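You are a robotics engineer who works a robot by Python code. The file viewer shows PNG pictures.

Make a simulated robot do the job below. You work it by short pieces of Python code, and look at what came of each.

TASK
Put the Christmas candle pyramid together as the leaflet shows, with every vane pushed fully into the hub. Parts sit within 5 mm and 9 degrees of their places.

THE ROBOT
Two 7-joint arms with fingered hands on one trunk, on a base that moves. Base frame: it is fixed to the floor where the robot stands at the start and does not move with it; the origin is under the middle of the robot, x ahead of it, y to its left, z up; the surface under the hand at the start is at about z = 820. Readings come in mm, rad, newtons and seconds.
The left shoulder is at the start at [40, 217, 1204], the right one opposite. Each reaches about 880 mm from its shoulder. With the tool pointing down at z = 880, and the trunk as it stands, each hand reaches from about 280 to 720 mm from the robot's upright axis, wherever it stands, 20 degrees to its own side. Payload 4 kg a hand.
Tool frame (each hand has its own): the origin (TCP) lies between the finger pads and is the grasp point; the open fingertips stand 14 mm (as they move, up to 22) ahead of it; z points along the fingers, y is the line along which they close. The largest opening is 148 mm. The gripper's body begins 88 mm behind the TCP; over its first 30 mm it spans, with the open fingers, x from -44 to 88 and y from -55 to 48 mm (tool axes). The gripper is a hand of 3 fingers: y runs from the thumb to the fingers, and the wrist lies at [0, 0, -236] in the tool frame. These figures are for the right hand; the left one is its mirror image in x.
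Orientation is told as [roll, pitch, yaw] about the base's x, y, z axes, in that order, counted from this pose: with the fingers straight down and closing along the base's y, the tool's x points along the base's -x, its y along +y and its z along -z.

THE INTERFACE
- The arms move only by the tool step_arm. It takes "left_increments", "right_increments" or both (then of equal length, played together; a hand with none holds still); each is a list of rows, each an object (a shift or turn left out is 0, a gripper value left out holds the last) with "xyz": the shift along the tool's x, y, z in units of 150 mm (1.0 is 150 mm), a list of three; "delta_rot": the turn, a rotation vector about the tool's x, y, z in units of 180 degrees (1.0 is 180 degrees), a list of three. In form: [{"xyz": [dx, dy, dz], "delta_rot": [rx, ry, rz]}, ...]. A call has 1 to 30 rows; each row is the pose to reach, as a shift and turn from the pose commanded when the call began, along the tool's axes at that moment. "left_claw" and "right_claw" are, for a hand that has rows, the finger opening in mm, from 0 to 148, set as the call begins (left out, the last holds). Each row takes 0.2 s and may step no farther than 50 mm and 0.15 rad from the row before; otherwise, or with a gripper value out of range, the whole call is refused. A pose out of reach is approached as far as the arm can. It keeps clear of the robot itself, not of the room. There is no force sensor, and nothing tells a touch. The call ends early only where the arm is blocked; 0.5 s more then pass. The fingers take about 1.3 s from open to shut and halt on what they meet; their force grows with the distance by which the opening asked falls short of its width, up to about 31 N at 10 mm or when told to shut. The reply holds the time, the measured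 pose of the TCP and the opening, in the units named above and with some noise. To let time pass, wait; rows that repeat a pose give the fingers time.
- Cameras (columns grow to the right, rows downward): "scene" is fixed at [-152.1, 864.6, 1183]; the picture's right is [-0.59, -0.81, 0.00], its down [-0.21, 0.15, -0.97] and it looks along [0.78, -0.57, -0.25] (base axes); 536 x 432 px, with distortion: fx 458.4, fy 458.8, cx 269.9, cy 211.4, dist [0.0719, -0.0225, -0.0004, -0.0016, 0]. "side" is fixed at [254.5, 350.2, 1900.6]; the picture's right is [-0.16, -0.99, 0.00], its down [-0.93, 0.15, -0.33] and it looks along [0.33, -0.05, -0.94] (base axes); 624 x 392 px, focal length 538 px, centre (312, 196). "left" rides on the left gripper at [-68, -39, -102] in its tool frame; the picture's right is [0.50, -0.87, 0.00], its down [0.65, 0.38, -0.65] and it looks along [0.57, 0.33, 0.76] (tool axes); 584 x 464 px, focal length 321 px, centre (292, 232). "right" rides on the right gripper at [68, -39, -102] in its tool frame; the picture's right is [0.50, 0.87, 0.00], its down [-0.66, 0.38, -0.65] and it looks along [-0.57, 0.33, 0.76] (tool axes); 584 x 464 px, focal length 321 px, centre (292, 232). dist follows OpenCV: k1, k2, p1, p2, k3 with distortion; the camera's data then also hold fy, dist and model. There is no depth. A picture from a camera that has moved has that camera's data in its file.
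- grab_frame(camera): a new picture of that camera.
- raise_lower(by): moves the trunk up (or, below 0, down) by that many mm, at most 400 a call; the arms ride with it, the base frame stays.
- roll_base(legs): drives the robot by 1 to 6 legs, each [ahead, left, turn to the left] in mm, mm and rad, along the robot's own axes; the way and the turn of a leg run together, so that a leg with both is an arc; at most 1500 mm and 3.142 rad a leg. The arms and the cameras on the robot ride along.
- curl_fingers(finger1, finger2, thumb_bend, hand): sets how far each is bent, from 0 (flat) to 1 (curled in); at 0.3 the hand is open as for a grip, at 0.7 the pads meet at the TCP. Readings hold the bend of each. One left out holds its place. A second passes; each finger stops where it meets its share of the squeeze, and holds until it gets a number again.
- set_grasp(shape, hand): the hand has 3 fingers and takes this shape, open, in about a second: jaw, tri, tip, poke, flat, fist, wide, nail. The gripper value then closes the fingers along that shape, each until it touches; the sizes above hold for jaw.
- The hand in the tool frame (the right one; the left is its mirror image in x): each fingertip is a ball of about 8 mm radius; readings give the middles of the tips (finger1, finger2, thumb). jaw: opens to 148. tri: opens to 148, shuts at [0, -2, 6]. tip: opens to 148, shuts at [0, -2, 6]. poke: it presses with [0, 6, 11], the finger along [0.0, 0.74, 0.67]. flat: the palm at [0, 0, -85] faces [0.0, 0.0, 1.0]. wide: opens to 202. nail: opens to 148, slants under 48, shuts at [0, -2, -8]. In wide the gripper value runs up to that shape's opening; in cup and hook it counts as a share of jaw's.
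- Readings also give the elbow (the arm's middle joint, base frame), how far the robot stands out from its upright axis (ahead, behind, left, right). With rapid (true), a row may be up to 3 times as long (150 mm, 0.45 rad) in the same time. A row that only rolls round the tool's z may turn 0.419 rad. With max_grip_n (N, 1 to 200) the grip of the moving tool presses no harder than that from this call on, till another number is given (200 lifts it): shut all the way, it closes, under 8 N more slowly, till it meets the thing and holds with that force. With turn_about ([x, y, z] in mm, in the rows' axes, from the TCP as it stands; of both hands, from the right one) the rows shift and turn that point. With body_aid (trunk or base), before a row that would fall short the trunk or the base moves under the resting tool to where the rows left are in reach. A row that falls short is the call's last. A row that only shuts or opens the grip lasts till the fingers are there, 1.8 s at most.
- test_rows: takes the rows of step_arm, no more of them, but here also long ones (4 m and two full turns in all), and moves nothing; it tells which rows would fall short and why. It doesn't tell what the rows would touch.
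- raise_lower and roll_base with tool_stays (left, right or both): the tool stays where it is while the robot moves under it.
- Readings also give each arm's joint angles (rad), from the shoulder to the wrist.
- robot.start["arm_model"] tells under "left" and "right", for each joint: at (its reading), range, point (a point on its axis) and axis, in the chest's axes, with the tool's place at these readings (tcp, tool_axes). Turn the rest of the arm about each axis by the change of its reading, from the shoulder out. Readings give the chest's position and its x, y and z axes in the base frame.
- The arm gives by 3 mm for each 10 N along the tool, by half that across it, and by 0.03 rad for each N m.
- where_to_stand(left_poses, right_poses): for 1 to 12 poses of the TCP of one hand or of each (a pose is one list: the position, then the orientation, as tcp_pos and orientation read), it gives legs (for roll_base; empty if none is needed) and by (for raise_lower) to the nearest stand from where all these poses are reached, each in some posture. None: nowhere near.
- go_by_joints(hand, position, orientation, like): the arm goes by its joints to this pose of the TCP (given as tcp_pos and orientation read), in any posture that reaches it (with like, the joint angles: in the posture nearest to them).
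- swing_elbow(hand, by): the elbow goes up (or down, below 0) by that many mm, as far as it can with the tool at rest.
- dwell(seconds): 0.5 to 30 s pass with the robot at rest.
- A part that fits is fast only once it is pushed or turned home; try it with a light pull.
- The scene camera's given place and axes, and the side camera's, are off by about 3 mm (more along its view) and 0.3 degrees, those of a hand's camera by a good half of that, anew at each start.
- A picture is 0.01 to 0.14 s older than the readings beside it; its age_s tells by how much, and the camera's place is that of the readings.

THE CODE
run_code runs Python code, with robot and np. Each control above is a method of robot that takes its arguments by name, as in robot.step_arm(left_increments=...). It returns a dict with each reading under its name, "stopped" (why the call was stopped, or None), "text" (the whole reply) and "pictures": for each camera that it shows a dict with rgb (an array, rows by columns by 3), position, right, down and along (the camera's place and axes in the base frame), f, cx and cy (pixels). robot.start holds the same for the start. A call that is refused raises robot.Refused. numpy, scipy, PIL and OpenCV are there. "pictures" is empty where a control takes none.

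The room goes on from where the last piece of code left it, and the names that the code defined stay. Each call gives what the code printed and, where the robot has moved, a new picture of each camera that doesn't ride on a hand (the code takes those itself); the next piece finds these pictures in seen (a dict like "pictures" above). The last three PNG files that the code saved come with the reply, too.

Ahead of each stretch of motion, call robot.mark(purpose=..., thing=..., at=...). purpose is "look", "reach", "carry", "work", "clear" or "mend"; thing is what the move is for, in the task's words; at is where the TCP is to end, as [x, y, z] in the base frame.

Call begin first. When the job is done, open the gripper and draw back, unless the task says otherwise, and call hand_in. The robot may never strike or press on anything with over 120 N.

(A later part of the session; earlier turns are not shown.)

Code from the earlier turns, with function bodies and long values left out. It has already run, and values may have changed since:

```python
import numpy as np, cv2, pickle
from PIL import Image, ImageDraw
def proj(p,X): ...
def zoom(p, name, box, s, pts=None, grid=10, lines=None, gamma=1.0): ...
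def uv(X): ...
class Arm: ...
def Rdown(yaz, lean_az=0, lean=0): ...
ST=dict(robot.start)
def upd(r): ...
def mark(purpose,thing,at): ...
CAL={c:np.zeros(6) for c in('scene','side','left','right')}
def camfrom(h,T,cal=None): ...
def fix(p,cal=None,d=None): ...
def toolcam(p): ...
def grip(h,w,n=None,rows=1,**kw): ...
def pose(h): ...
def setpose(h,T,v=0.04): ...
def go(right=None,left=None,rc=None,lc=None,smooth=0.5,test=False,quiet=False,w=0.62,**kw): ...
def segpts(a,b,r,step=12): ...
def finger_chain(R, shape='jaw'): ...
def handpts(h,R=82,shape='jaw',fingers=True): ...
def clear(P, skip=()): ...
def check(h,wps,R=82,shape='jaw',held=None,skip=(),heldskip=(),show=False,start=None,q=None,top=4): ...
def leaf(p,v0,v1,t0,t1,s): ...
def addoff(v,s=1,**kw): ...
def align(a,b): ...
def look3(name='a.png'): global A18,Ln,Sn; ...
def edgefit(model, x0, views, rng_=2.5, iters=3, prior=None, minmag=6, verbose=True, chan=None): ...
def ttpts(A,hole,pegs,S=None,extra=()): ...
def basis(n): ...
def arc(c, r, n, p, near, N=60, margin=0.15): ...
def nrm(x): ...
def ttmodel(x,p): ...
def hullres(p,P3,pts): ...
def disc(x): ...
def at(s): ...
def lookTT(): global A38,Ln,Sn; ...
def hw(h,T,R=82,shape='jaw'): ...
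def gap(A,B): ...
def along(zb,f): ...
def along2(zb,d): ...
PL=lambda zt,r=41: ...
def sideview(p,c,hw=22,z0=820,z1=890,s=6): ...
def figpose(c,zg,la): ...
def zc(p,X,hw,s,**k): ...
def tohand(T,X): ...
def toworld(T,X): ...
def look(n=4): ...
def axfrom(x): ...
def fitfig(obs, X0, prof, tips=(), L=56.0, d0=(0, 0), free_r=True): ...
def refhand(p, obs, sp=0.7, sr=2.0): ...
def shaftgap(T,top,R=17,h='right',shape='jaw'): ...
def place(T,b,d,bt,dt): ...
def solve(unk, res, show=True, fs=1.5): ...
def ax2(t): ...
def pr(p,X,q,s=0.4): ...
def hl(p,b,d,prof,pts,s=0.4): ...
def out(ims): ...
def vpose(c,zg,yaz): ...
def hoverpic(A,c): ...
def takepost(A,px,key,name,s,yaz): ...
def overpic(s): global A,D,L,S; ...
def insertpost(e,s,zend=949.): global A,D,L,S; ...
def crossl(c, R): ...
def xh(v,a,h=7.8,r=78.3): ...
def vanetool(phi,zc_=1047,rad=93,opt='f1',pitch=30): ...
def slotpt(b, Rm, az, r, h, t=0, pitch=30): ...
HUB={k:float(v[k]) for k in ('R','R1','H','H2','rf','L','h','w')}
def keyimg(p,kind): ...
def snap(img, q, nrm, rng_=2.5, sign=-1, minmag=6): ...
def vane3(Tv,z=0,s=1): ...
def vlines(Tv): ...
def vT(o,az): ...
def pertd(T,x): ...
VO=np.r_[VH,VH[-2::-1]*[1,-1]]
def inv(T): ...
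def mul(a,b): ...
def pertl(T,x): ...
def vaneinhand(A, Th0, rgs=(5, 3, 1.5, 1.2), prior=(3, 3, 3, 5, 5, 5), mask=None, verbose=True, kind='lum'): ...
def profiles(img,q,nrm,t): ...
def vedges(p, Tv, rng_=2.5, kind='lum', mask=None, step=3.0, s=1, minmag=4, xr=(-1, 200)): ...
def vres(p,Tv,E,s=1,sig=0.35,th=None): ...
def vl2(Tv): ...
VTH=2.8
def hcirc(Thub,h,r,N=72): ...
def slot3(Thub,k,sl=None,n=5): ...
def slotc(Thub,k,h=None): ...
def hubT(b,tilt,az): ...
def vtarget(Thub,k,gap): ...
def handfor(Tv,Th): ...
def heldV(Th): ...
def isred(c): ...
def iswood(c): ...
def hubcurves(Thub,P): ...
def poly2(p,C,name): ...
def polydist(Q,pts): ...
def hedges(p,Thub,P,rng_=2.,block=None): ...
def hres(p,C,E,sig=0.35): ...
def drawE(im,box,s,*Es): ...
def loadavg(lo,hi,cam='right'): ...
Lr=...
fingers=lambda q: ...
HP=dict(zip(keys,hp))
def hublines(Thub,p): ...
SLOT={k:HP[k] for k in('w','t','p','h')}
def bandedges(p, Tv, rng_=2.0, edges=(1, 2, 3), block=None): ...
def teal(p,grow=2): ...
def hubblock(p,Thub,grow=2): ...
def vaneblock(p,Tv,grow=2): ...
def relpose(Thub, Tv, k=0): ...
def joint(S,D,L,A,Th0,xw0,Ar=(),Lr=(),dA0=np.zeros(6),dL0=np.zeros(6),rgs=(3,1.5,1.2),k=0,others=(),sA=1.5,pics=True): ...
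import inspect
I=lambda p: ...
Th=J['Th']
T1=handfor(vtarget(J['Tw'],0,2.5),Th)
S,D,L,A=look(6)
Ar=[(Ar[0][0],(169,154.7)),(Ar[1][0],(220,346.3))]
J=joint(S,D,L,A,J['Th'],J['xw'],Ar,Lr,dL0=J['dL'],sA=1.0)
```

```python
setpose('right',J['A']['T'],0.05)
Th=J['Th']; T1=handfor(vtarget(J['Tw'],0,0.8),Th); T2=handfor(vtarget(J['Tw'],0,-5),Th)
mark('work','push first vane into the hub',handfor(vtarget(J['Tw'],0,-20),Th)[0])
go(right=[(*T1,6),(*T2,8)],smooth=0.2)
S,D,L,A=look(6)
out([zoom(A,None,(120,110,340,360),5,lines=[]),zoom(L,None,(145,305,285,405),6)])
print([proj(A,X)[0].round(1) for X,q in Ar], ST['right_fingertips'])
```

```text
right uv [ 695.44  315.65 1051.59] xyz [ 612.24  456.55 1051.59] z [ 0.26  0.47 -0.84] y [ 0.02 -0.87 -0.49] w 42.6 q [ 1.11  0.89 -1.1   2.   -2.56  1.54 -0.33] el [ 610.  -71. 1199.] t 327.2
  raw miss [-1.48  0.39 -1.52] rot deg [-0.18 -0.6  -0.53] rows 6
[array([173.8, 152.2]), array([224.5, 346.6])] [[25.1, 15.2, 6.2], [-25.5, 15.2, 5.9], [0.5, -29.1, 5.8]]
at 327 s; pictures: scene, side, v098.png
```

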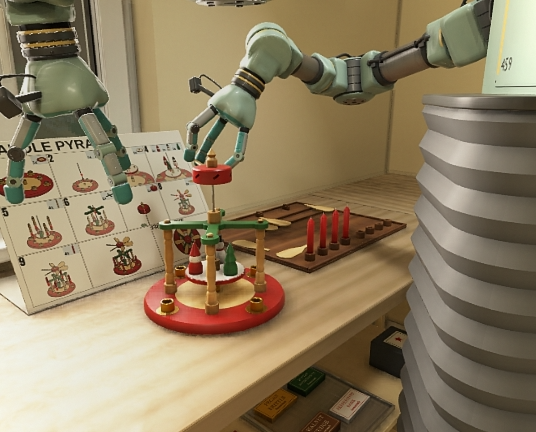

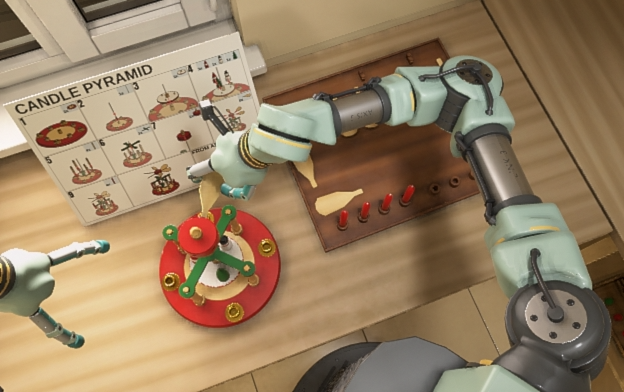

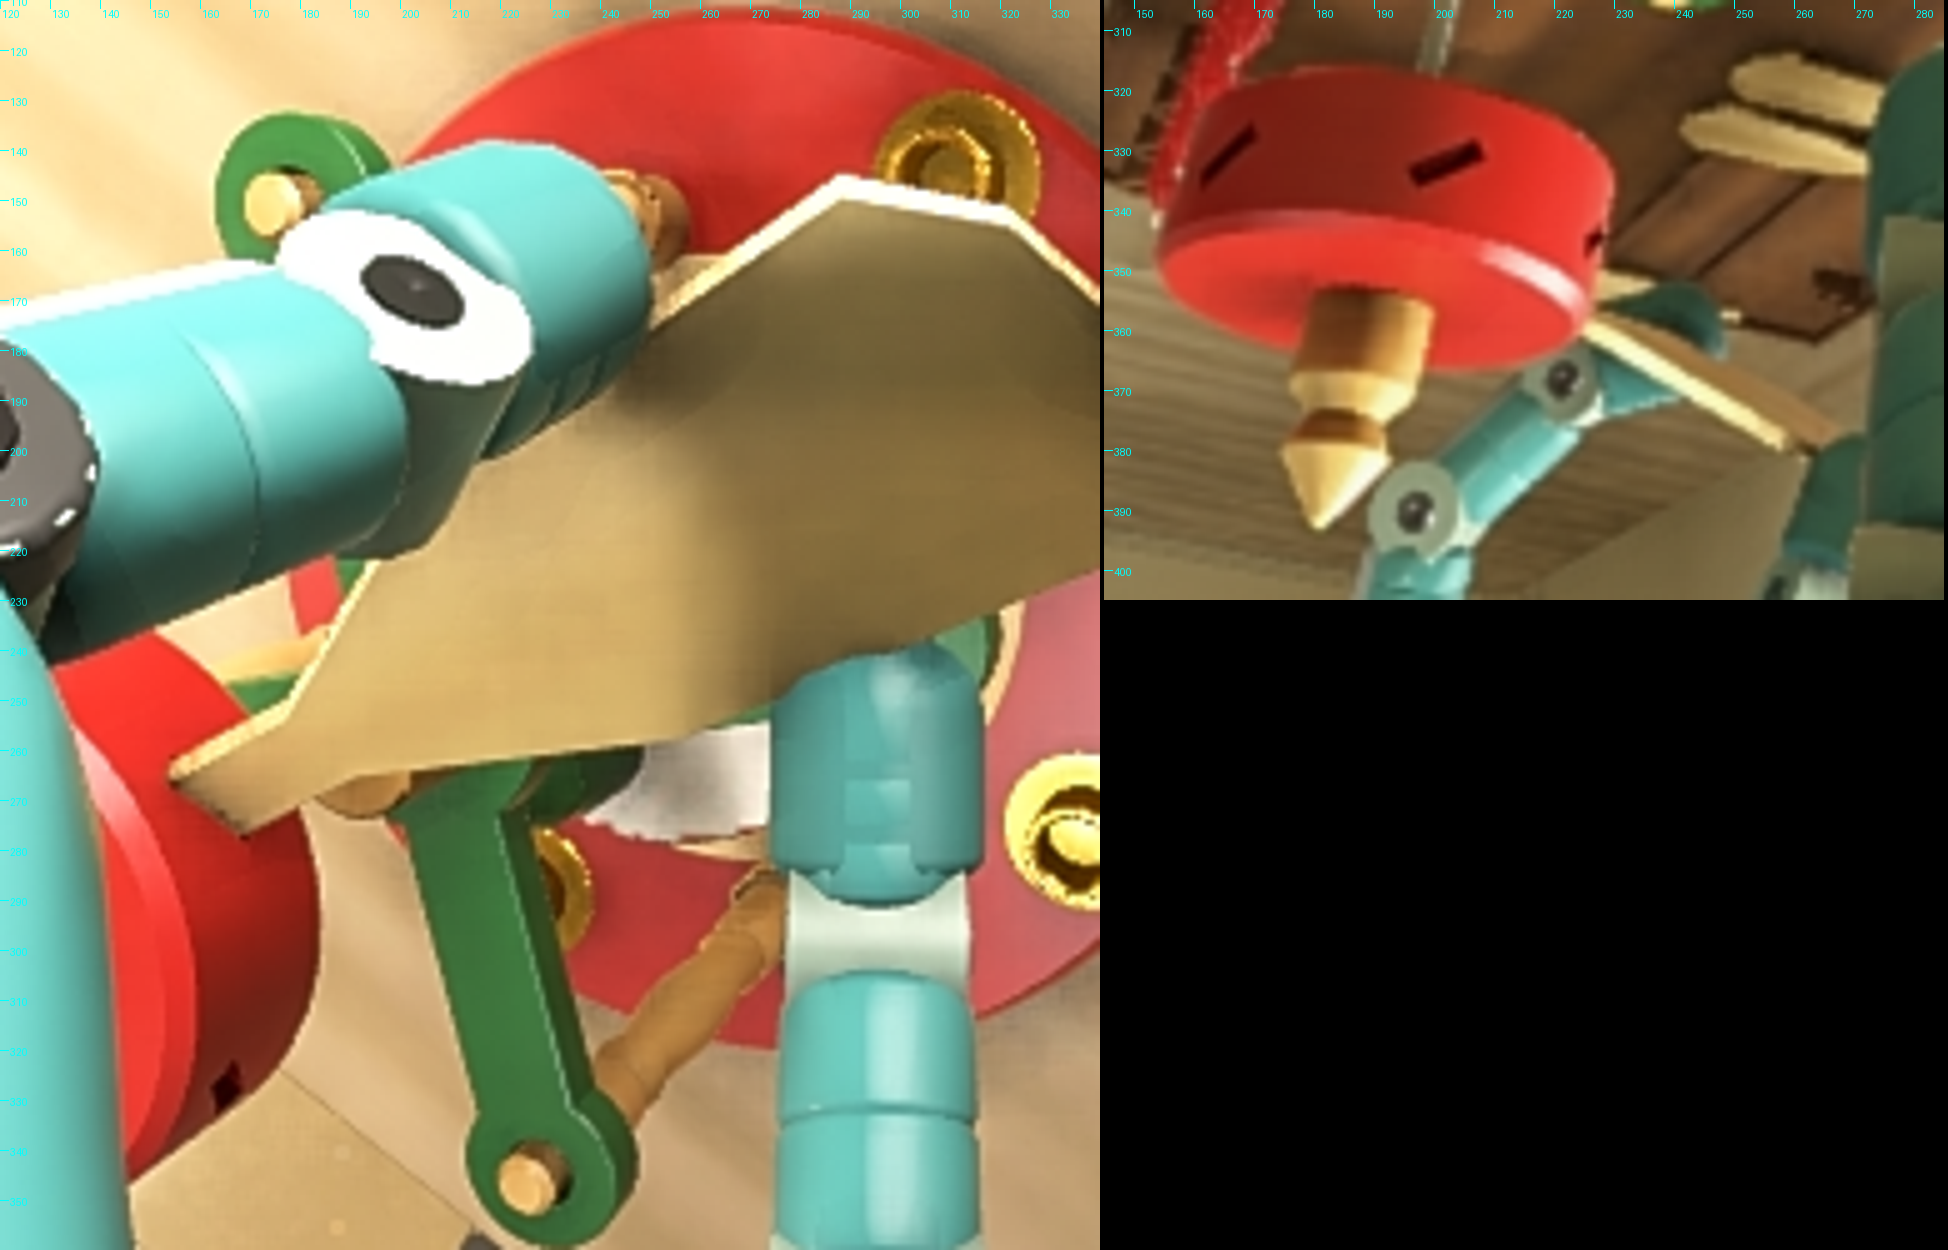

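```python
L0=L
T2=handfor(vtarget(J['Tw'],0,-18),Th)
go(right=[(*T2,12)],smooth=0.2)
S,D,L,A=look(6)
out([zoom(A,None,(120,110,340,360),5,lines=[]),zoom(fix(L,None,J['dL']),None,(145,305,285,405),6,lines=hublines(J['Tw'],L))])
print([proj(A,X)[0].round(1) for X,q in Ar], ST['right_fingertips'])
```

```text
right uv [ 683.97  321.91 1051.81] xyz [ 599.69  460.22 1051.81] z [ 0.26  0.48 -0.84] y [ 0.02 -0.87 -0.49] w 42.4 q [ 1.11  0.88 -1.1   2.02 -2.56  1.55 -0.31] el [ 611.  -67. 1198.] t 328.7
  raw miss [-1.64 -0.23 -0.62] rot deg [ 0.17 -0.07 -0.05] rows 7
[array([187.6, 141.8]), array([237.3, 340.5])] [[25.1, 15.2, 6.2], [-25.5, 15.2, 5.9], [0.5, -29.1, 5.8]]
at 329 s; pictures: scene, side, v099.png
```

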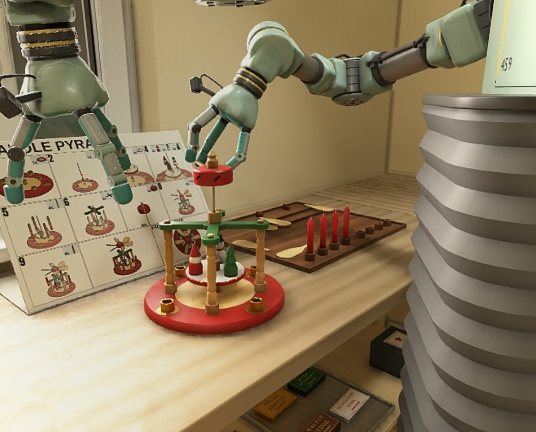

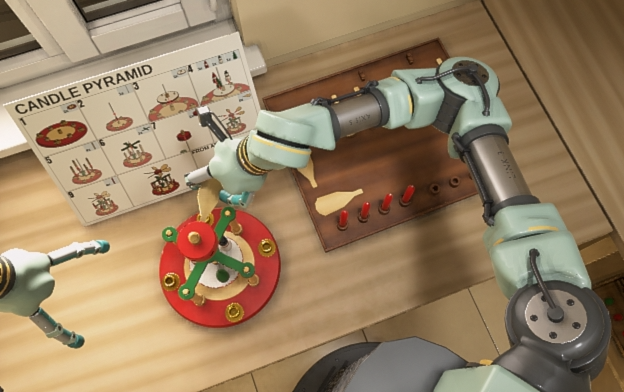

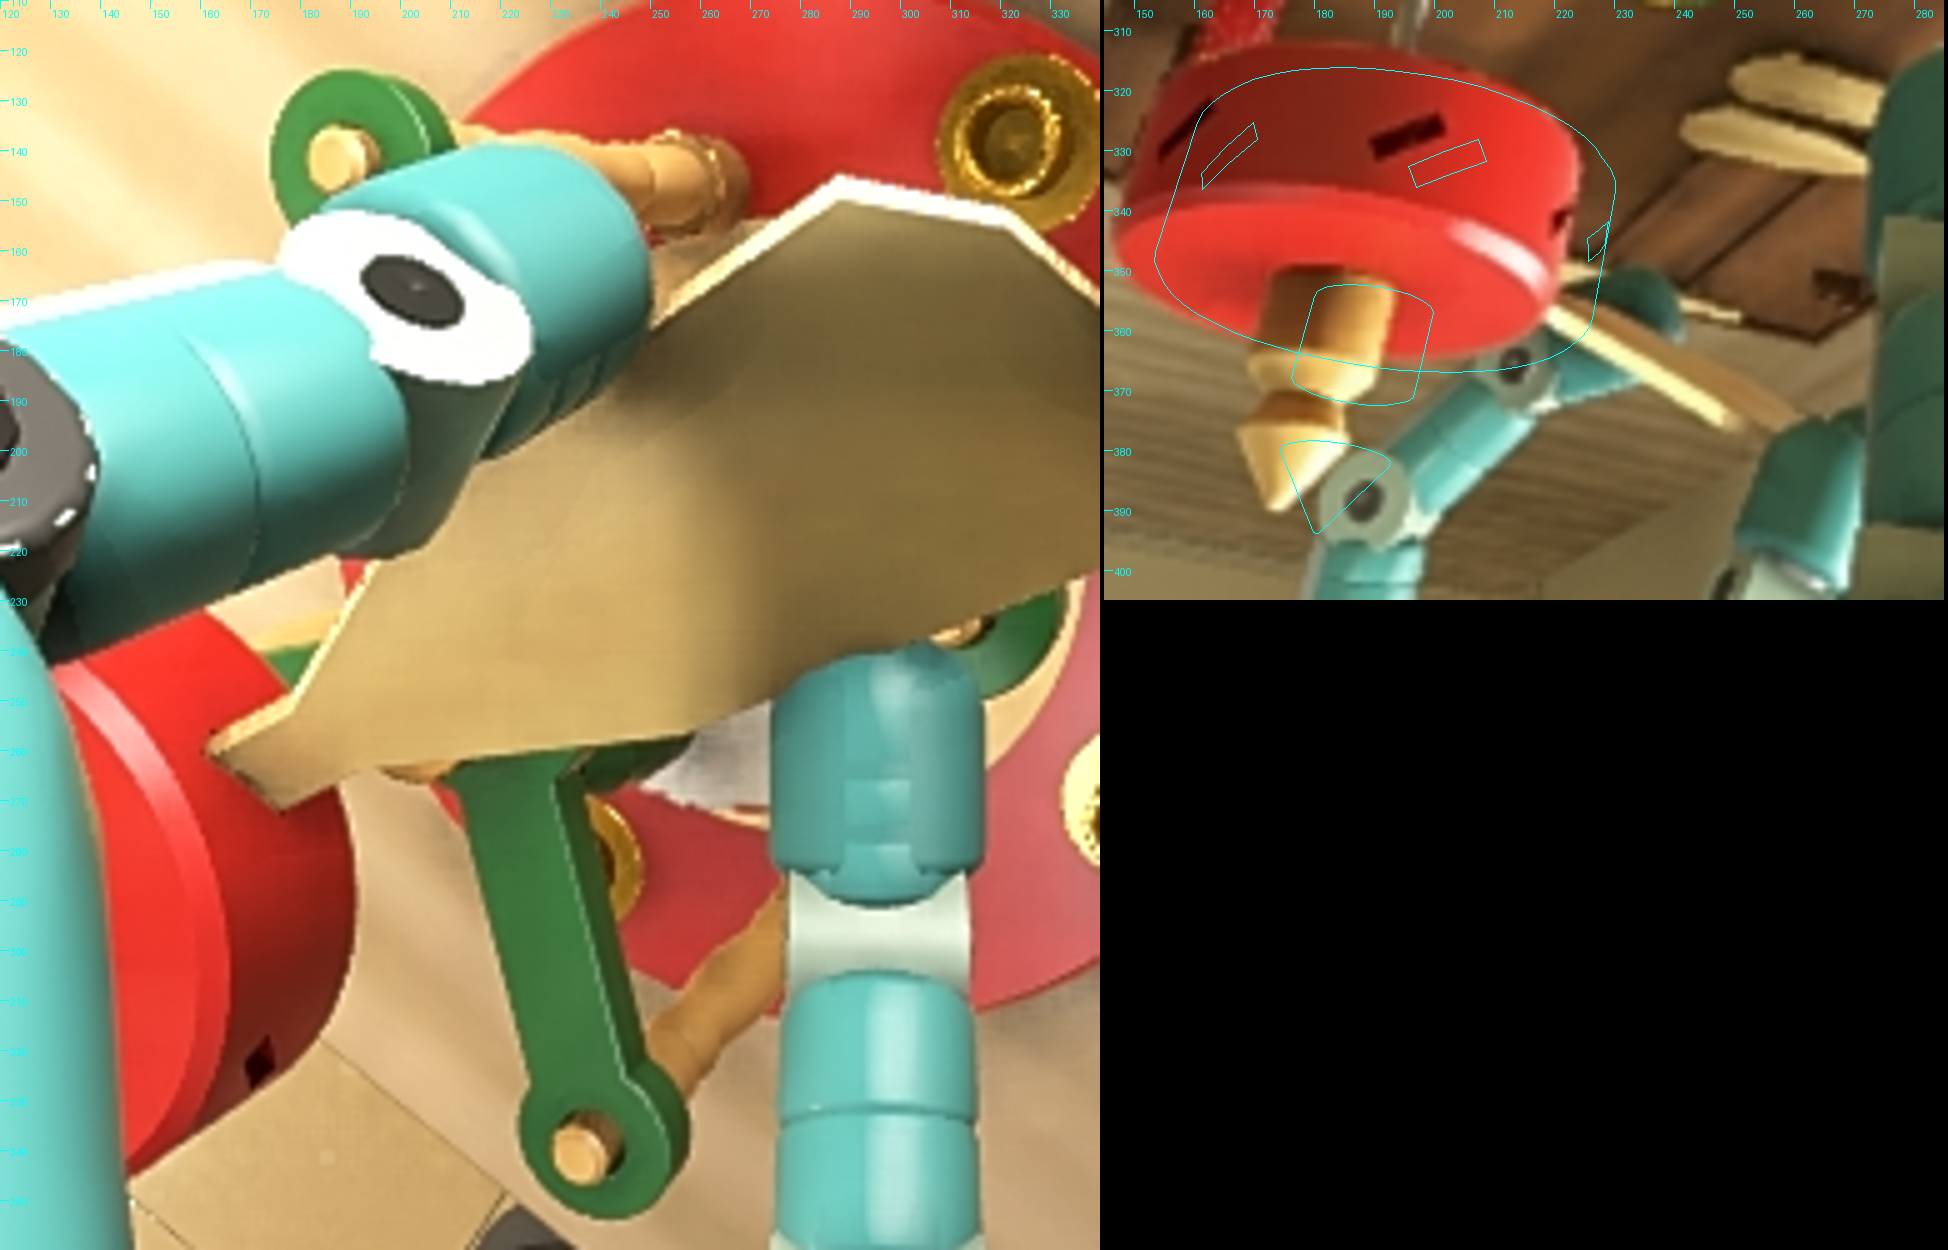

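```python
J0=J
xw=J['xw'].copy(); xw[0]-=5.3; xw[1]+=3; xw[3]-=2.6; xw[4]+=1.5
J=joint(S,D,L,A,J0['Th'],xw,[],[],dL0=J0['dL'],sA=.8,pics=False)
Lf=fix(L,None,J0['dL']); L0f=fix(L0,None,J0['dL'])
out([zoom(L0,None,(120,110,320,320),5),zoom(L,None,(120,110,320,320),5)])
out([zoom(L,None,(300,230,480,430),9,gamma=.8)])
```

```text
n 111 10 34 {'body': 46} {'body': 72, 'cone': 11, 'stem': 9, 's2': 22, 's3': 20} rms [0.59, 1.15, 0.46, 0.16, 0.38, 0.51, 0.62, None, None]
dA [ 0.35 -0.13  0.15] dL [-0.06  0.3  -0.57] hub [ 594.29  378.31 1032.63    0.16    2.86  330.28] in hand [-75.9 -37.4   8.3] [ 0.9   0.44 -0.03] [-0.04  0.01 -1.  ]
gap, along, across | pitch, nod, yaw: [-10.4   -1.04  -0.58   1.49  -0.32  -0.18] +- [0.36 0.29 0.25 0.43 0.39 0.44]
at 329 s; pictures: v100.png, v101.png
```

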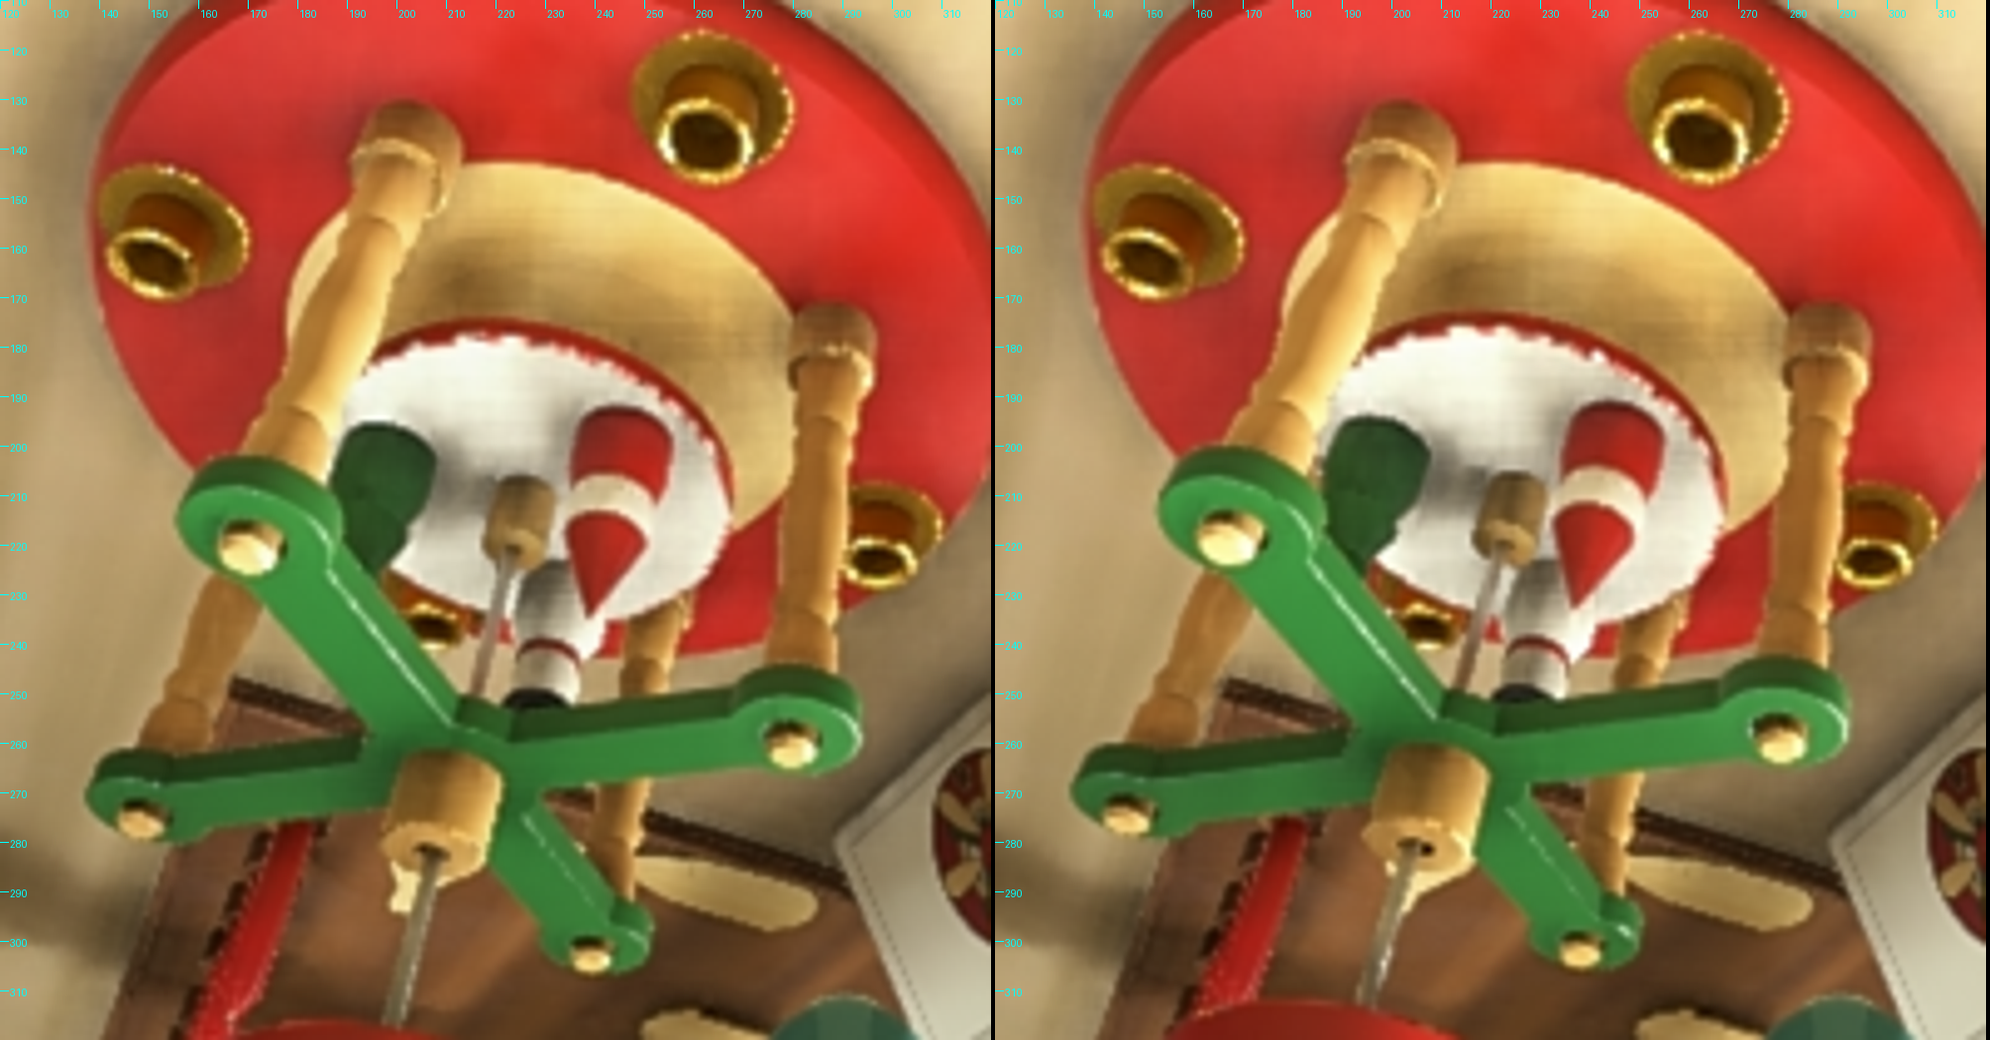

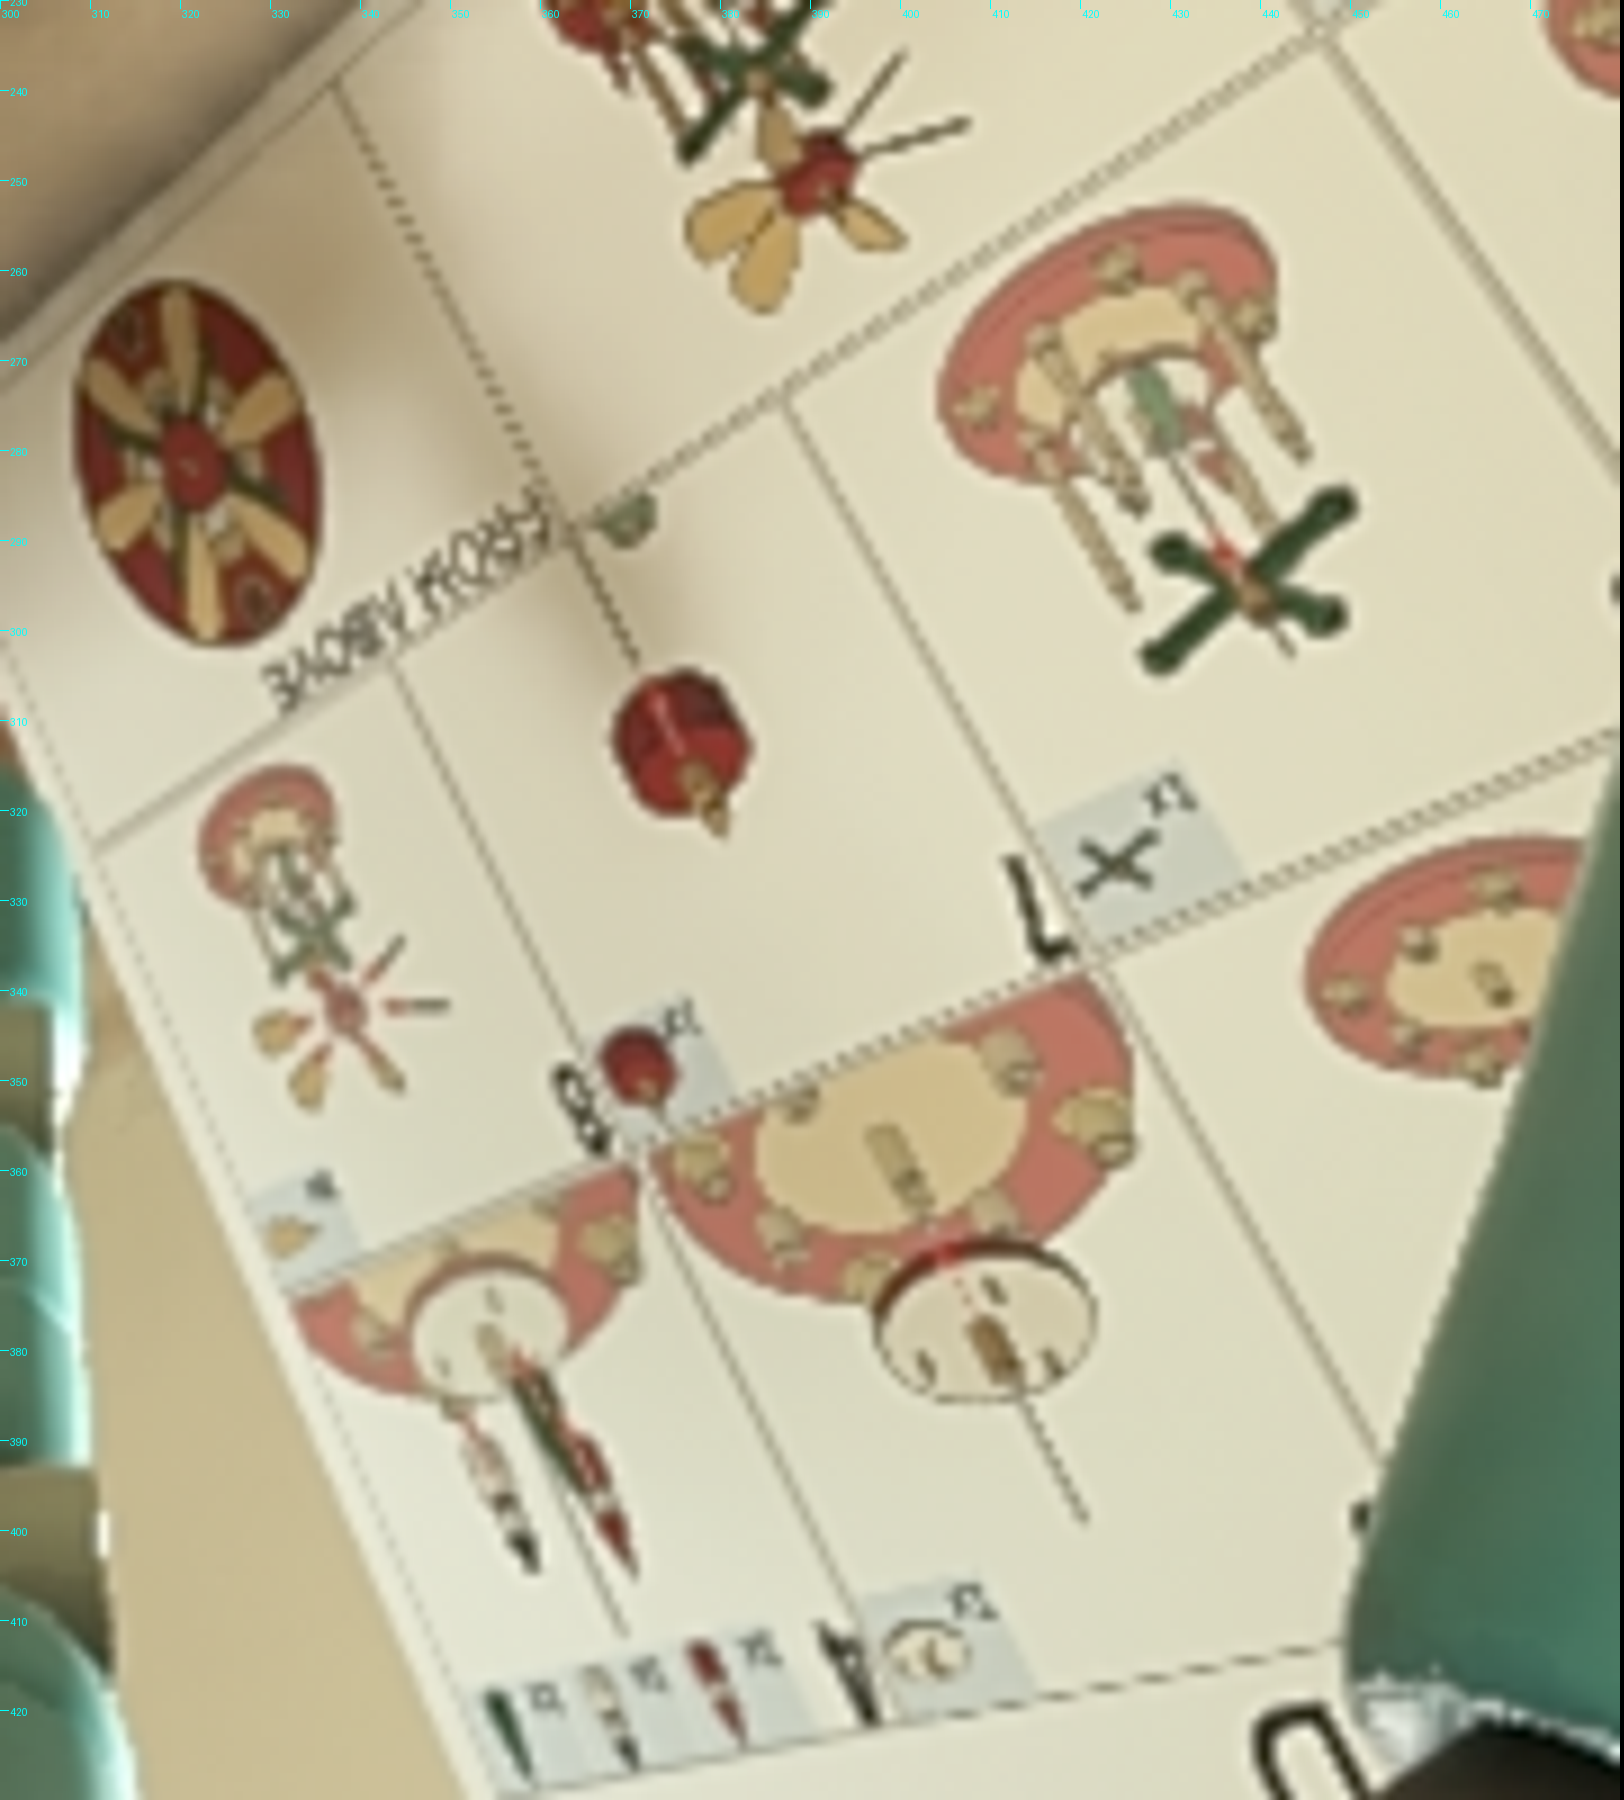

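```python
print(VO)
out([zoom(A,None,(410,30,550,150),12)])
```

```text
[[  0.     4.02]
 [  1.31   5.02]
 [ 20.49   5.02]
 [ 50.53  18.13]
 [ 95.03  21.15]
 [104.33  12.16]
 [107.29   0.  ]
 [104.33 -12.16]
 [ 95.03 -21.15]
 [ 50.53 -18.13]
 [ 20.49  -5.02]
 [  1.31  -5.02]
 [  0.    -4.02]]
at 329 s; pictures: v102.png
```

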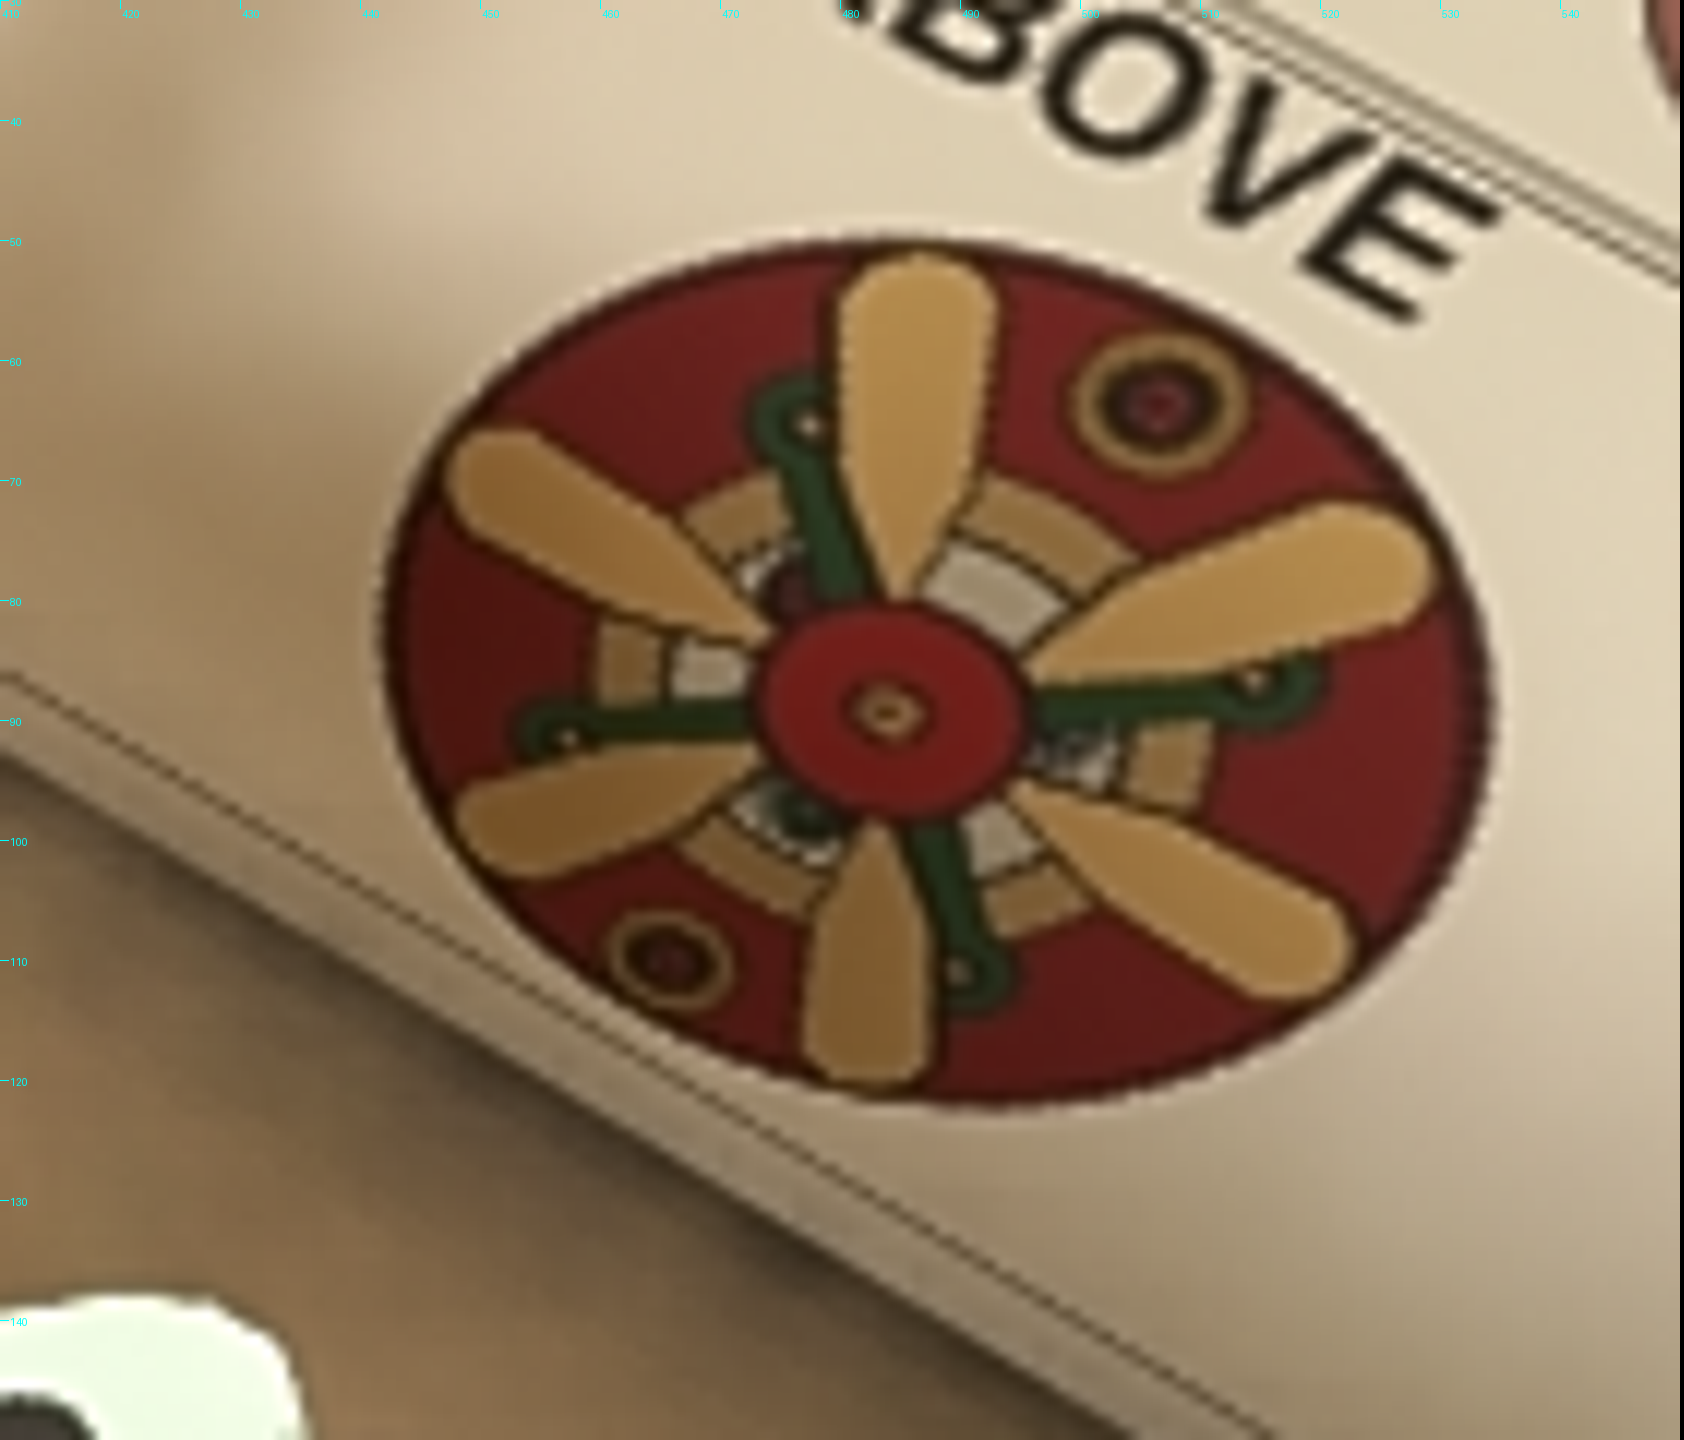

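```python
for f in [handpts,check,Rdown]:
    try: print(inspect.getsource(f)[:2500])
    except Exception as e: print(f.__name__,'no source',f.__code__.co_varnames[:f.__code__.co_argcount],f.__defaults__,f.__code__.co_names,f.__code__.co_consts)
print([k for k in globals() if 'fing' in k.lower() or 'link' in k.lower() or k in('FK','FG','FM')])
print({k:v for k,v in ST.items() if 'left' in k})
```

```text
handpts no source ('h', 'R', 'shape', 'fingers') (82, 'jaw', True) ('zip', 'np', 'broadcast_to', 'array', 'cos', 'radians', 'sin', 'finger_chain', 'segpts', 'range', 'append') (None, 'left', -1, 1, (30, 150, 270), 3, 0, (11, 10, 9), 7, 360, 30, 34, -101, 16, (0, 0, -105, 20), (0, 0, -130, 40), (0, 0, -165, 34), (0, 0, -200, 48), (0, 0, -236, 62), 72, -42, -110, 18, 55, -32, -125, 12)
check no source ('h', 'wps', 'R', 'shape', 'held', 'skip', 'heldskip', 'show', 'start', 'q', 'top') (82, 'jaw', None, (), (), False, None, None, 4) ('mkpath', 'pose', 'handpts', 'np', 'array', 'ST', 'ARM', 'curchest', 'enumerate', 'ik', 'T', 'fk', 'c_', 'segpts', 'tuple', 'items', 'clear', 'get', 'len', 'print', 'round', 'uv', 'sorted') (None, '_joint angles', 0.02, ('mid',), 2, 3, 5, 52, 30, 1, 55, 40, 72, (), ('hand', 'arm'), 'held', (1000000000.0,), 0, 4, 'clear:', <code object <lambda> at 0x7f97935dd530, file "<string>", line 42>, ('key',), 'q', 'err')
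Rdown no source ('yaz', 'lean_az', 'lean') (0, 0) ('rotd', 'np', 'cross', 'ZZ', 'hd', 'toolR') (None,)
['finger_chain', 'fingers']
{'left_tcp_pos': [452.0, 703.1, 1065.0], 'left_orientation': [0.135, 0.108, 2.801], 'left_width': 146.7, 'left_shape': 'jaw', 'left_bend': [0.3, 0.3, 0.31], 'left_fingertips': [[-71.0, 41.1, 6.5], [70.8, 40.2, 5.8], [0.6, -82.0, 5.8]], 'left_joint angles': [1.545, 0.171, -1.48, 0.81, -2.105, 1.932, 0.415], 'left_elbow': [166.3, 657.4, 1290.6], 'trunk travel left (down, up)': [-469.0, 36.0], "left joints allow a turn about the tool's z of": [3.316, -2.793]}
at 329 s; pictures: none, as the robot has not moved
```

```python
for R_ in (15,29,45,82): print(R_, np.round(finger_chain(R_),1).tolist())
print(np.array(handpts('left',15)).shape)
def wp(h,T,R_):
    P=np.array(handpts(h,R_),float); return np.c_[toworld(T,P[:,:3]),P[:,3]]
def mind(P,Q):
    d=np.linalg.norm(P[:,None,:3]-Q[None,:,:3],axis=2)-P[:,None,3]-Q[None,:,3]; i,j=np.unravel_index(d.argmin(),d.shape); return round(float(d.min()),1),int(i),int(j)
from matplotlib.path import Path as MP
```

```text
15 [[35.0, -90.0], [41.6, -40.0], [30.6, -9.9], [15.0, 8.4]]
29 [[35.0, -90.0], [46.9, -40.4], [40.6, -8.8], [29.0, 11.7]]
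45 [[35.0, -90.0], [53.0, -41.5], [52.0, -9.2], [45.0, 13.0]]
82 [[35.0, -90.0], [67.0, -47.0], [78.5, -17.5], [82.0, 6.0]]
(79, 4)
Traceback (most recent call last):
  File "code193", line 7, in <module>
    from matplotlib.path import Path as MP
ModuleNotFoundError: No module named 'matplotlib'
at 329 s; pictures: none, as the robot has not moved
```

```python
def vpts(Tv,step=4.):
    xs=np.r_[np.arange(20,107,step),107]; o=[]
    for x in xs:
        hw=np.interp(x,VO[:7,0],VO[:7,1])
        for y in np.linspace(-hw,hw,max(2,int(2*hw/step)+1)): o.append([x,y,-VTH/2])
    return np.c_[toworld(Tv,np.array(o)),np.full(len(o),1.4)]
Tw0=J0['Tw']; Th=J0['Th']
HR=[wp('right',handfor(vtarget(Tw0,0,g),Th),29) for g in (-21,0,30)]
HRo=wp('right',handfor(vtarget(Tw0,0,-20),Th),42)
for k in (1,5): print('neighbour',k,[mind(h,vpts(vtarget(Tw0,k,-20))) for h in HR],mind(HRo,vpts(vtarget(Tw0,k,-20))))
fin=toworld(Tw0,[0,0,0])[0]
def Lpose(yaz,la,ln,h=36):
    R=Rdown(yaz,la,ln); return (toworld(Tw0,[0,0,h])[0]-6*R[:,2],R)
VV=np.vstack([vpts(vtarget(Tw0,k,-20)) for k in range(6)])
for ln in (15,20,25,30,35):
  for la in (90,120,150):
    row=[]
    for yaz in (90,120,150,180,210):
        T=Lpose(yaz,la+180,ln); P=wp('left',T,15)
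        row.append((yaz,min(mind(P,h)[0] for h in HR+[HRo]),mind(P,VV)[0]))
    print(ln,la,uv(T[1][:,2]).round(2),row)
```

```text
neighbour 1 [(39.0, 59, 48), (55.4, 59, 78), (79.6, 59, 118)] (33.6, 59, 58)
neighbour 5 [(4.9, 28, 117), (21.4, 28, 150), (47.1, 28, 161)] (1.1, 28, 117)
15 90 [ 0.    0.26 -0.97] [(90, -18.4, 12.1), (120, -8.7, 14.3), (150, -8.7, 13.8), (180, -8.7, 14.3), (210, -8.7, 12.1)]
15 120 [-0.13  0.22 -0.97] [(90, -15.6, 12.6), (120, -5.8, 13.9), (150, -5.8, 12.7), (180, -5.8, 14.8), (210, -5.8, 12.6)]
15 150 [-0.22  0.13 -0.97] [(90, -2.9, 13.8), (120, 0.3, 14.3), (150, -0.2, 12.2), (180, 0.3, 14.4), (210, 0.3, 13.8)]
20 90 [ 0.    0.34 -0.94] [(90, -29.1, 10.8), (120, -29.1, 13.5), (150, -29.1, 13.2), (180, -29.1, 13.3), (210, -29.1, 10.8)]
20 120 [-0.17  0.3  -0.94] [(90, -20.7, 11.6), (120, -19.4, 12.9), (150, -19.4, 11.6), (180, -19.4, 14.4), (210, -19.4, 11.6)]
20 150 [-0.3   0.17 -0.94] [(90, -7.5, 13.3), (120, -7.5, 13.3), (150, -7.5, 10.9), (180, -7.5, 13.5), (210, -7.5, 13.3)]
25 90 [ 0.    0.42 -0.91] [(90, -49.4, 9.0), (120, -49.4, 12.3), (150, -49.4, 12.6), (180, -49.4, 12.4), (210, -49.4, 9.0)]
25 120 [-0.21  0.37 -0.91] [(90, -34.7, 10.0), (120, -34.7, 11.6), (150, -34.7, 10.3), (180, -34.7, 14.0), (210, -34.7, 10.0)]
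25 150 [-0.37  0.21 -0.91] [(90, -13.9, 12.7), (120, -13.2, 12.4), (150, -13.2, 9.2), (180, -13.2, 12.4), (210, -13.2, 12.7)]
30 90 [ 0.    0.5  -0.87] [(90, -69.3, 7.3), (120, -69.3, 11.0), (150, -69.3, 11.9), (180, -69.3, 11.3), (210, -69.3, 7.3)]
30 120 [-0.25  0.43 -0.87] [(90, -47.7, 8.6), (120, -47.7, 10.2), (150, -47.7, 8.8), (180, -47.7, 13.7), (210, -47.7, 8.6)]
30 150 [-0.43  0.25 -0.87] [(90, -22.5, 12.0), (120, -19.1, 11.4), (150, -19.1, 7.5), (180, -19.1, 11.1), (210, -19.1, 12.0)]
35 90 [ 0.    0.57 -0.82] [(90, -88.0, 4.7), (120, -88.0, 9.2), (150, -88.0, 10.9), (180, -88.0, 10.0), (210, -88.0, 4.7)]
35 120 [-0.29  0.5  -0.82] [(90, -60.0, 6.4), (120, -60.0, 8.7), (150, -60.0, 7.4), (180, -60.0, 12.9), (210, -60.0, 6.4)]
35 150 [-0.5   0.29 -0.82] [(90, -21.9, 10.9), (120, -21.9, 10.1), (150, -21.9, 4.9), (180, -21.9, 9.4), (210, -21.9, 10.9)]
at 329 s; pictures: none, as the robot has not moved
```

```python
for ln in (15,20,25,30,35):
  for la in (90,120,150):
    row=[]
    for yaz in (90,120,150,180,210):
        T=Lpose(yaz,la,ln); P=wp('left',T,15)
        row.append((yaz,min(mind(P,h)[0] for h in HR+[HRo]),mind(P,VV)[0]))
    print(ln,la,row)
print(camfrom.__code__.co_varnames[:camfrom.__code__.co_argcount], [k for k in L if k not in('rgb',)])
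```

```text
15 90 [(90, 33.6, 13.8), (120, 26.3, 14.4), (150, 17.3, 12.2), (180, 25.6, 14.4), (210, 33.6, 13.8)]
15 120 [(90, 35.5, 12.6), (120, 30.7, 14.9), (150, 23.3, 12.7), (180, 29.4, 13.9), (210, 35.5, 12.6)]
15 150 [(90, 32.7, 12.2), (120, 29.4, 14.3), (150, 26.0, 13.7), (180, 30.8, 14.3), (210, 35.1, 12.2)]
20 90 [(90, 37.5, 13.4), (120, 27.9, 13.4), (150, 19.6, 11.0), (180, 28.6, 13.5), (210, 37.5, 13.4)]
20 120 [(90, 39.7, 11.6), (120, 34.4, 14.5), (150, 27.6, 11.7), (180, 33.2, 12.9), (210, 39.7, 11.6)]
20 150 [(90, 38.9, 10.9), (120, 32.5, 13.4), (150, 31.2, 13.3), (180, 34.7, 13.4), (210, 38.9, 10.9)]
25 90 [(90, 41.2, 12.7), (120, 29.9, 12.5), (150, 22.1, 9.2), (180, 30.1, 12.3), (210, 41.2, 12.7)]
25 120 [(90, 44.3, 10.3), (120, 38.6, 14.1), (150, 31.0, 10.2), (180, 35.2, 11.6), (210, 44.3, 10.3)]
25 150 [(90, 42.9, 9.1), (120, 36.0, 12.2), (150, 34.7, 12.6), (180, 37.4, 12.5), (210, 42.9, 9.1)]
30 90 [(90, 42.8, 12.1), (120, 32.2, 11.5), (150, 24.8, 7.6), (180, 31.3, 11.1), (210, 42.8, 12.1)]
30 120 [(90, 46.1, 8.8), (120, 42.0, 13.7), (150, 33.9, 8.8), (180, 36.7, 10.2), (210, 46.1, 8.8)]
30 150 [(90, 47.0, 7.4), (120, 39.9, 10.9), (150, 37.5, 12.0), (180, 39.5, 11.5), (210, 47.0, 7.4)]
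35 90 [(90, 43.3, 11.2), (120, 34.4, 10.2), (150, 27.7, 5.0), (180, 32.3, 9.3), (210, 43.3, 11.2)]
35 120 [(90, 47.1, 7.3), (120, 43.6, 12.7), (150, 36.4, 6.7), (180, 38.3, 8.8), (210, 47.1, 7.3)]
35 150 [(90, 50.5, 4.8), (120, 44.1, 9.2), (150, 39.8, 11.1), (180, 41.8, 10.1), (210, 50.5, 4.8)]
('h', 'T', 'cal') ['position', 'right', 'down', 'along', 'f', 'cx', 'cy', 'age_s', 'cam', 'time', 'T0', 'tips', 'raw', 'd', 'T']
at 329 s; pictures: none, as the robot has not moved
```

```python
from PIL import ImageDraw
def simview(h,T,R_,lines,spheres=(),sc=1):
    p={**(L if h=='left' else A)}; c=camfrom(h,T,CAL.get(h)); 
    if isinstance(c,dict): p.update(c)
    else: p.update(dict(zip(('position','right','down','along'),c)))
    im=Image.new('RGB',(584,464),(230,220,200)); d=ImageDraw.Draw(im)
    for P,col in spheres:
        for s_ in P:
            z=(s_[:3]-p['position'])@p['along']
            if z>s_[3]+5: q=proj(p,s_[:3])[0]; r=321*s_[3]/z; d.ellipse([q[0]-r,q[1]-r,q[0]+r,q[1]+r],fill=col)
    for l in lines(p): d.line([tuple(x) for x in proj(p,l)],fill=(200,0,0),width=1)
    return im
try:
    ims=[]
    for yaz in (120,150,180,195,210,240):
        T=Lpose(yaz,120,12,35); P=wp('left',T,15); own=P[(np.array(handpts('left',15))[:,3]<12)]
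        Tv=vtarget(Tw0,0,3); HRp=wp('right',handfor(Tv,Th),29)
        ims.append(simview('left',T,15,lambda p:vl2(Tv)+hublines(Tw0,p)+vl2(vtarget(Tw0,1,-20))[:1],[(HRp,(150,200,150)),(own,(90,190,200))]))
        print(yaz,min(mind(P,h)[0] for h in HR+[HRo]))
    out(ims[:3]); out(ims[3:])
except Exception as e:
    import traceback; traceback.print_exc(); print(CAL.keys())
```

```text
Traceback (most recent call last):
  File "code196", line 18, in <module>
    ims.append(simview('left',T,15,lambda p:vl2(Tv)+hublines(Tw0,p)+vl2(vtarget(Tw0,1,-20))[:1],[(HRp,(150,200,150)),(own,(90,190,200))]))
               ~~~~~~~^^^^^^^^^^^^^^^^^^^^^^^^^^^^^^^^^^^^^^^^^^^^^^^^^^^^^^^^^^^^^^^^^^^^^^^^^^^^^^^^^^^^^^^^^^^^^^^^^^^^^^^^^^^^^^^^^^^
  File "code196", line 3, in simview
    p={**(L if h=='left' else A)}; c=camfrom(h,T,CAL.get(h));
                                     ~~~~~~~^^^^^^^^^^^^^^^^
  File "<string>", line 4, in camfrom
ValueError: The truth value of an array with more than one element is ambiguous. Use a.any() or a.all()
dict_keys(['scene', 'side', 'left', 'right'])
at 329 s; pictures: none, as the robot has not moved
```

```python
def camat(p,T):
    tc=toolcam(p); return {**p,'T':T,'position':toworld(T,tc['position'])[0],**{k:T[1]@tc[k] for k in('right','down','along')}}
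def simview(h,T,lines,spheres=()):
    p=camat(L if h=='left' else A,T)
    im=Image.new('RGB',(584,464),(230,220,200)); d=ImageDraw.Draw(im)
    for P,col in spheres:
        for s_ in P:
            z=(s_[:3]-p['position'])@p['along']
            if z>s_[3]+5: q=proj(p,s_[:3])[0]; r=321*s_[3]/z; d.ellipse([q[0]-r,q[1]-r,q[0]+r,q[1]+r],fill=col)
    for l in lines(p): d.line([tuple(x) for x in proj(p,l)],fill=(200,0,0),width=1)
    return im
ims=[]
for yaz in (120,150,180,195,210,240):
    T=Lpose(yaz,120,12,35); P=wp('left',T,15); own=P[(np.array(handpts('left',15))[:,3]<12)]
    Tv=vtarget(Tw0,0,3); HRp=wp('right',handfor(Tv,Th),29)
    ims.append(simview('left',T,lambda p:vl2(Tv)+hublines(Tw0,p)+vl2(vtarget(Tw0,1,-20))[:1],[(HRp,(150,200,150)),(own,(90,190,200))]))
    print(yaz,min(mind(P,h)[0] for h in HR+[HRo]))
out(ims[:3]); out(ims[3:])
```

```text
120 28.7
150 20.7
180 26.7
195 35.0
210 33.4
240 28.7
at 329 s; pictures: v103.png, v104.png
```

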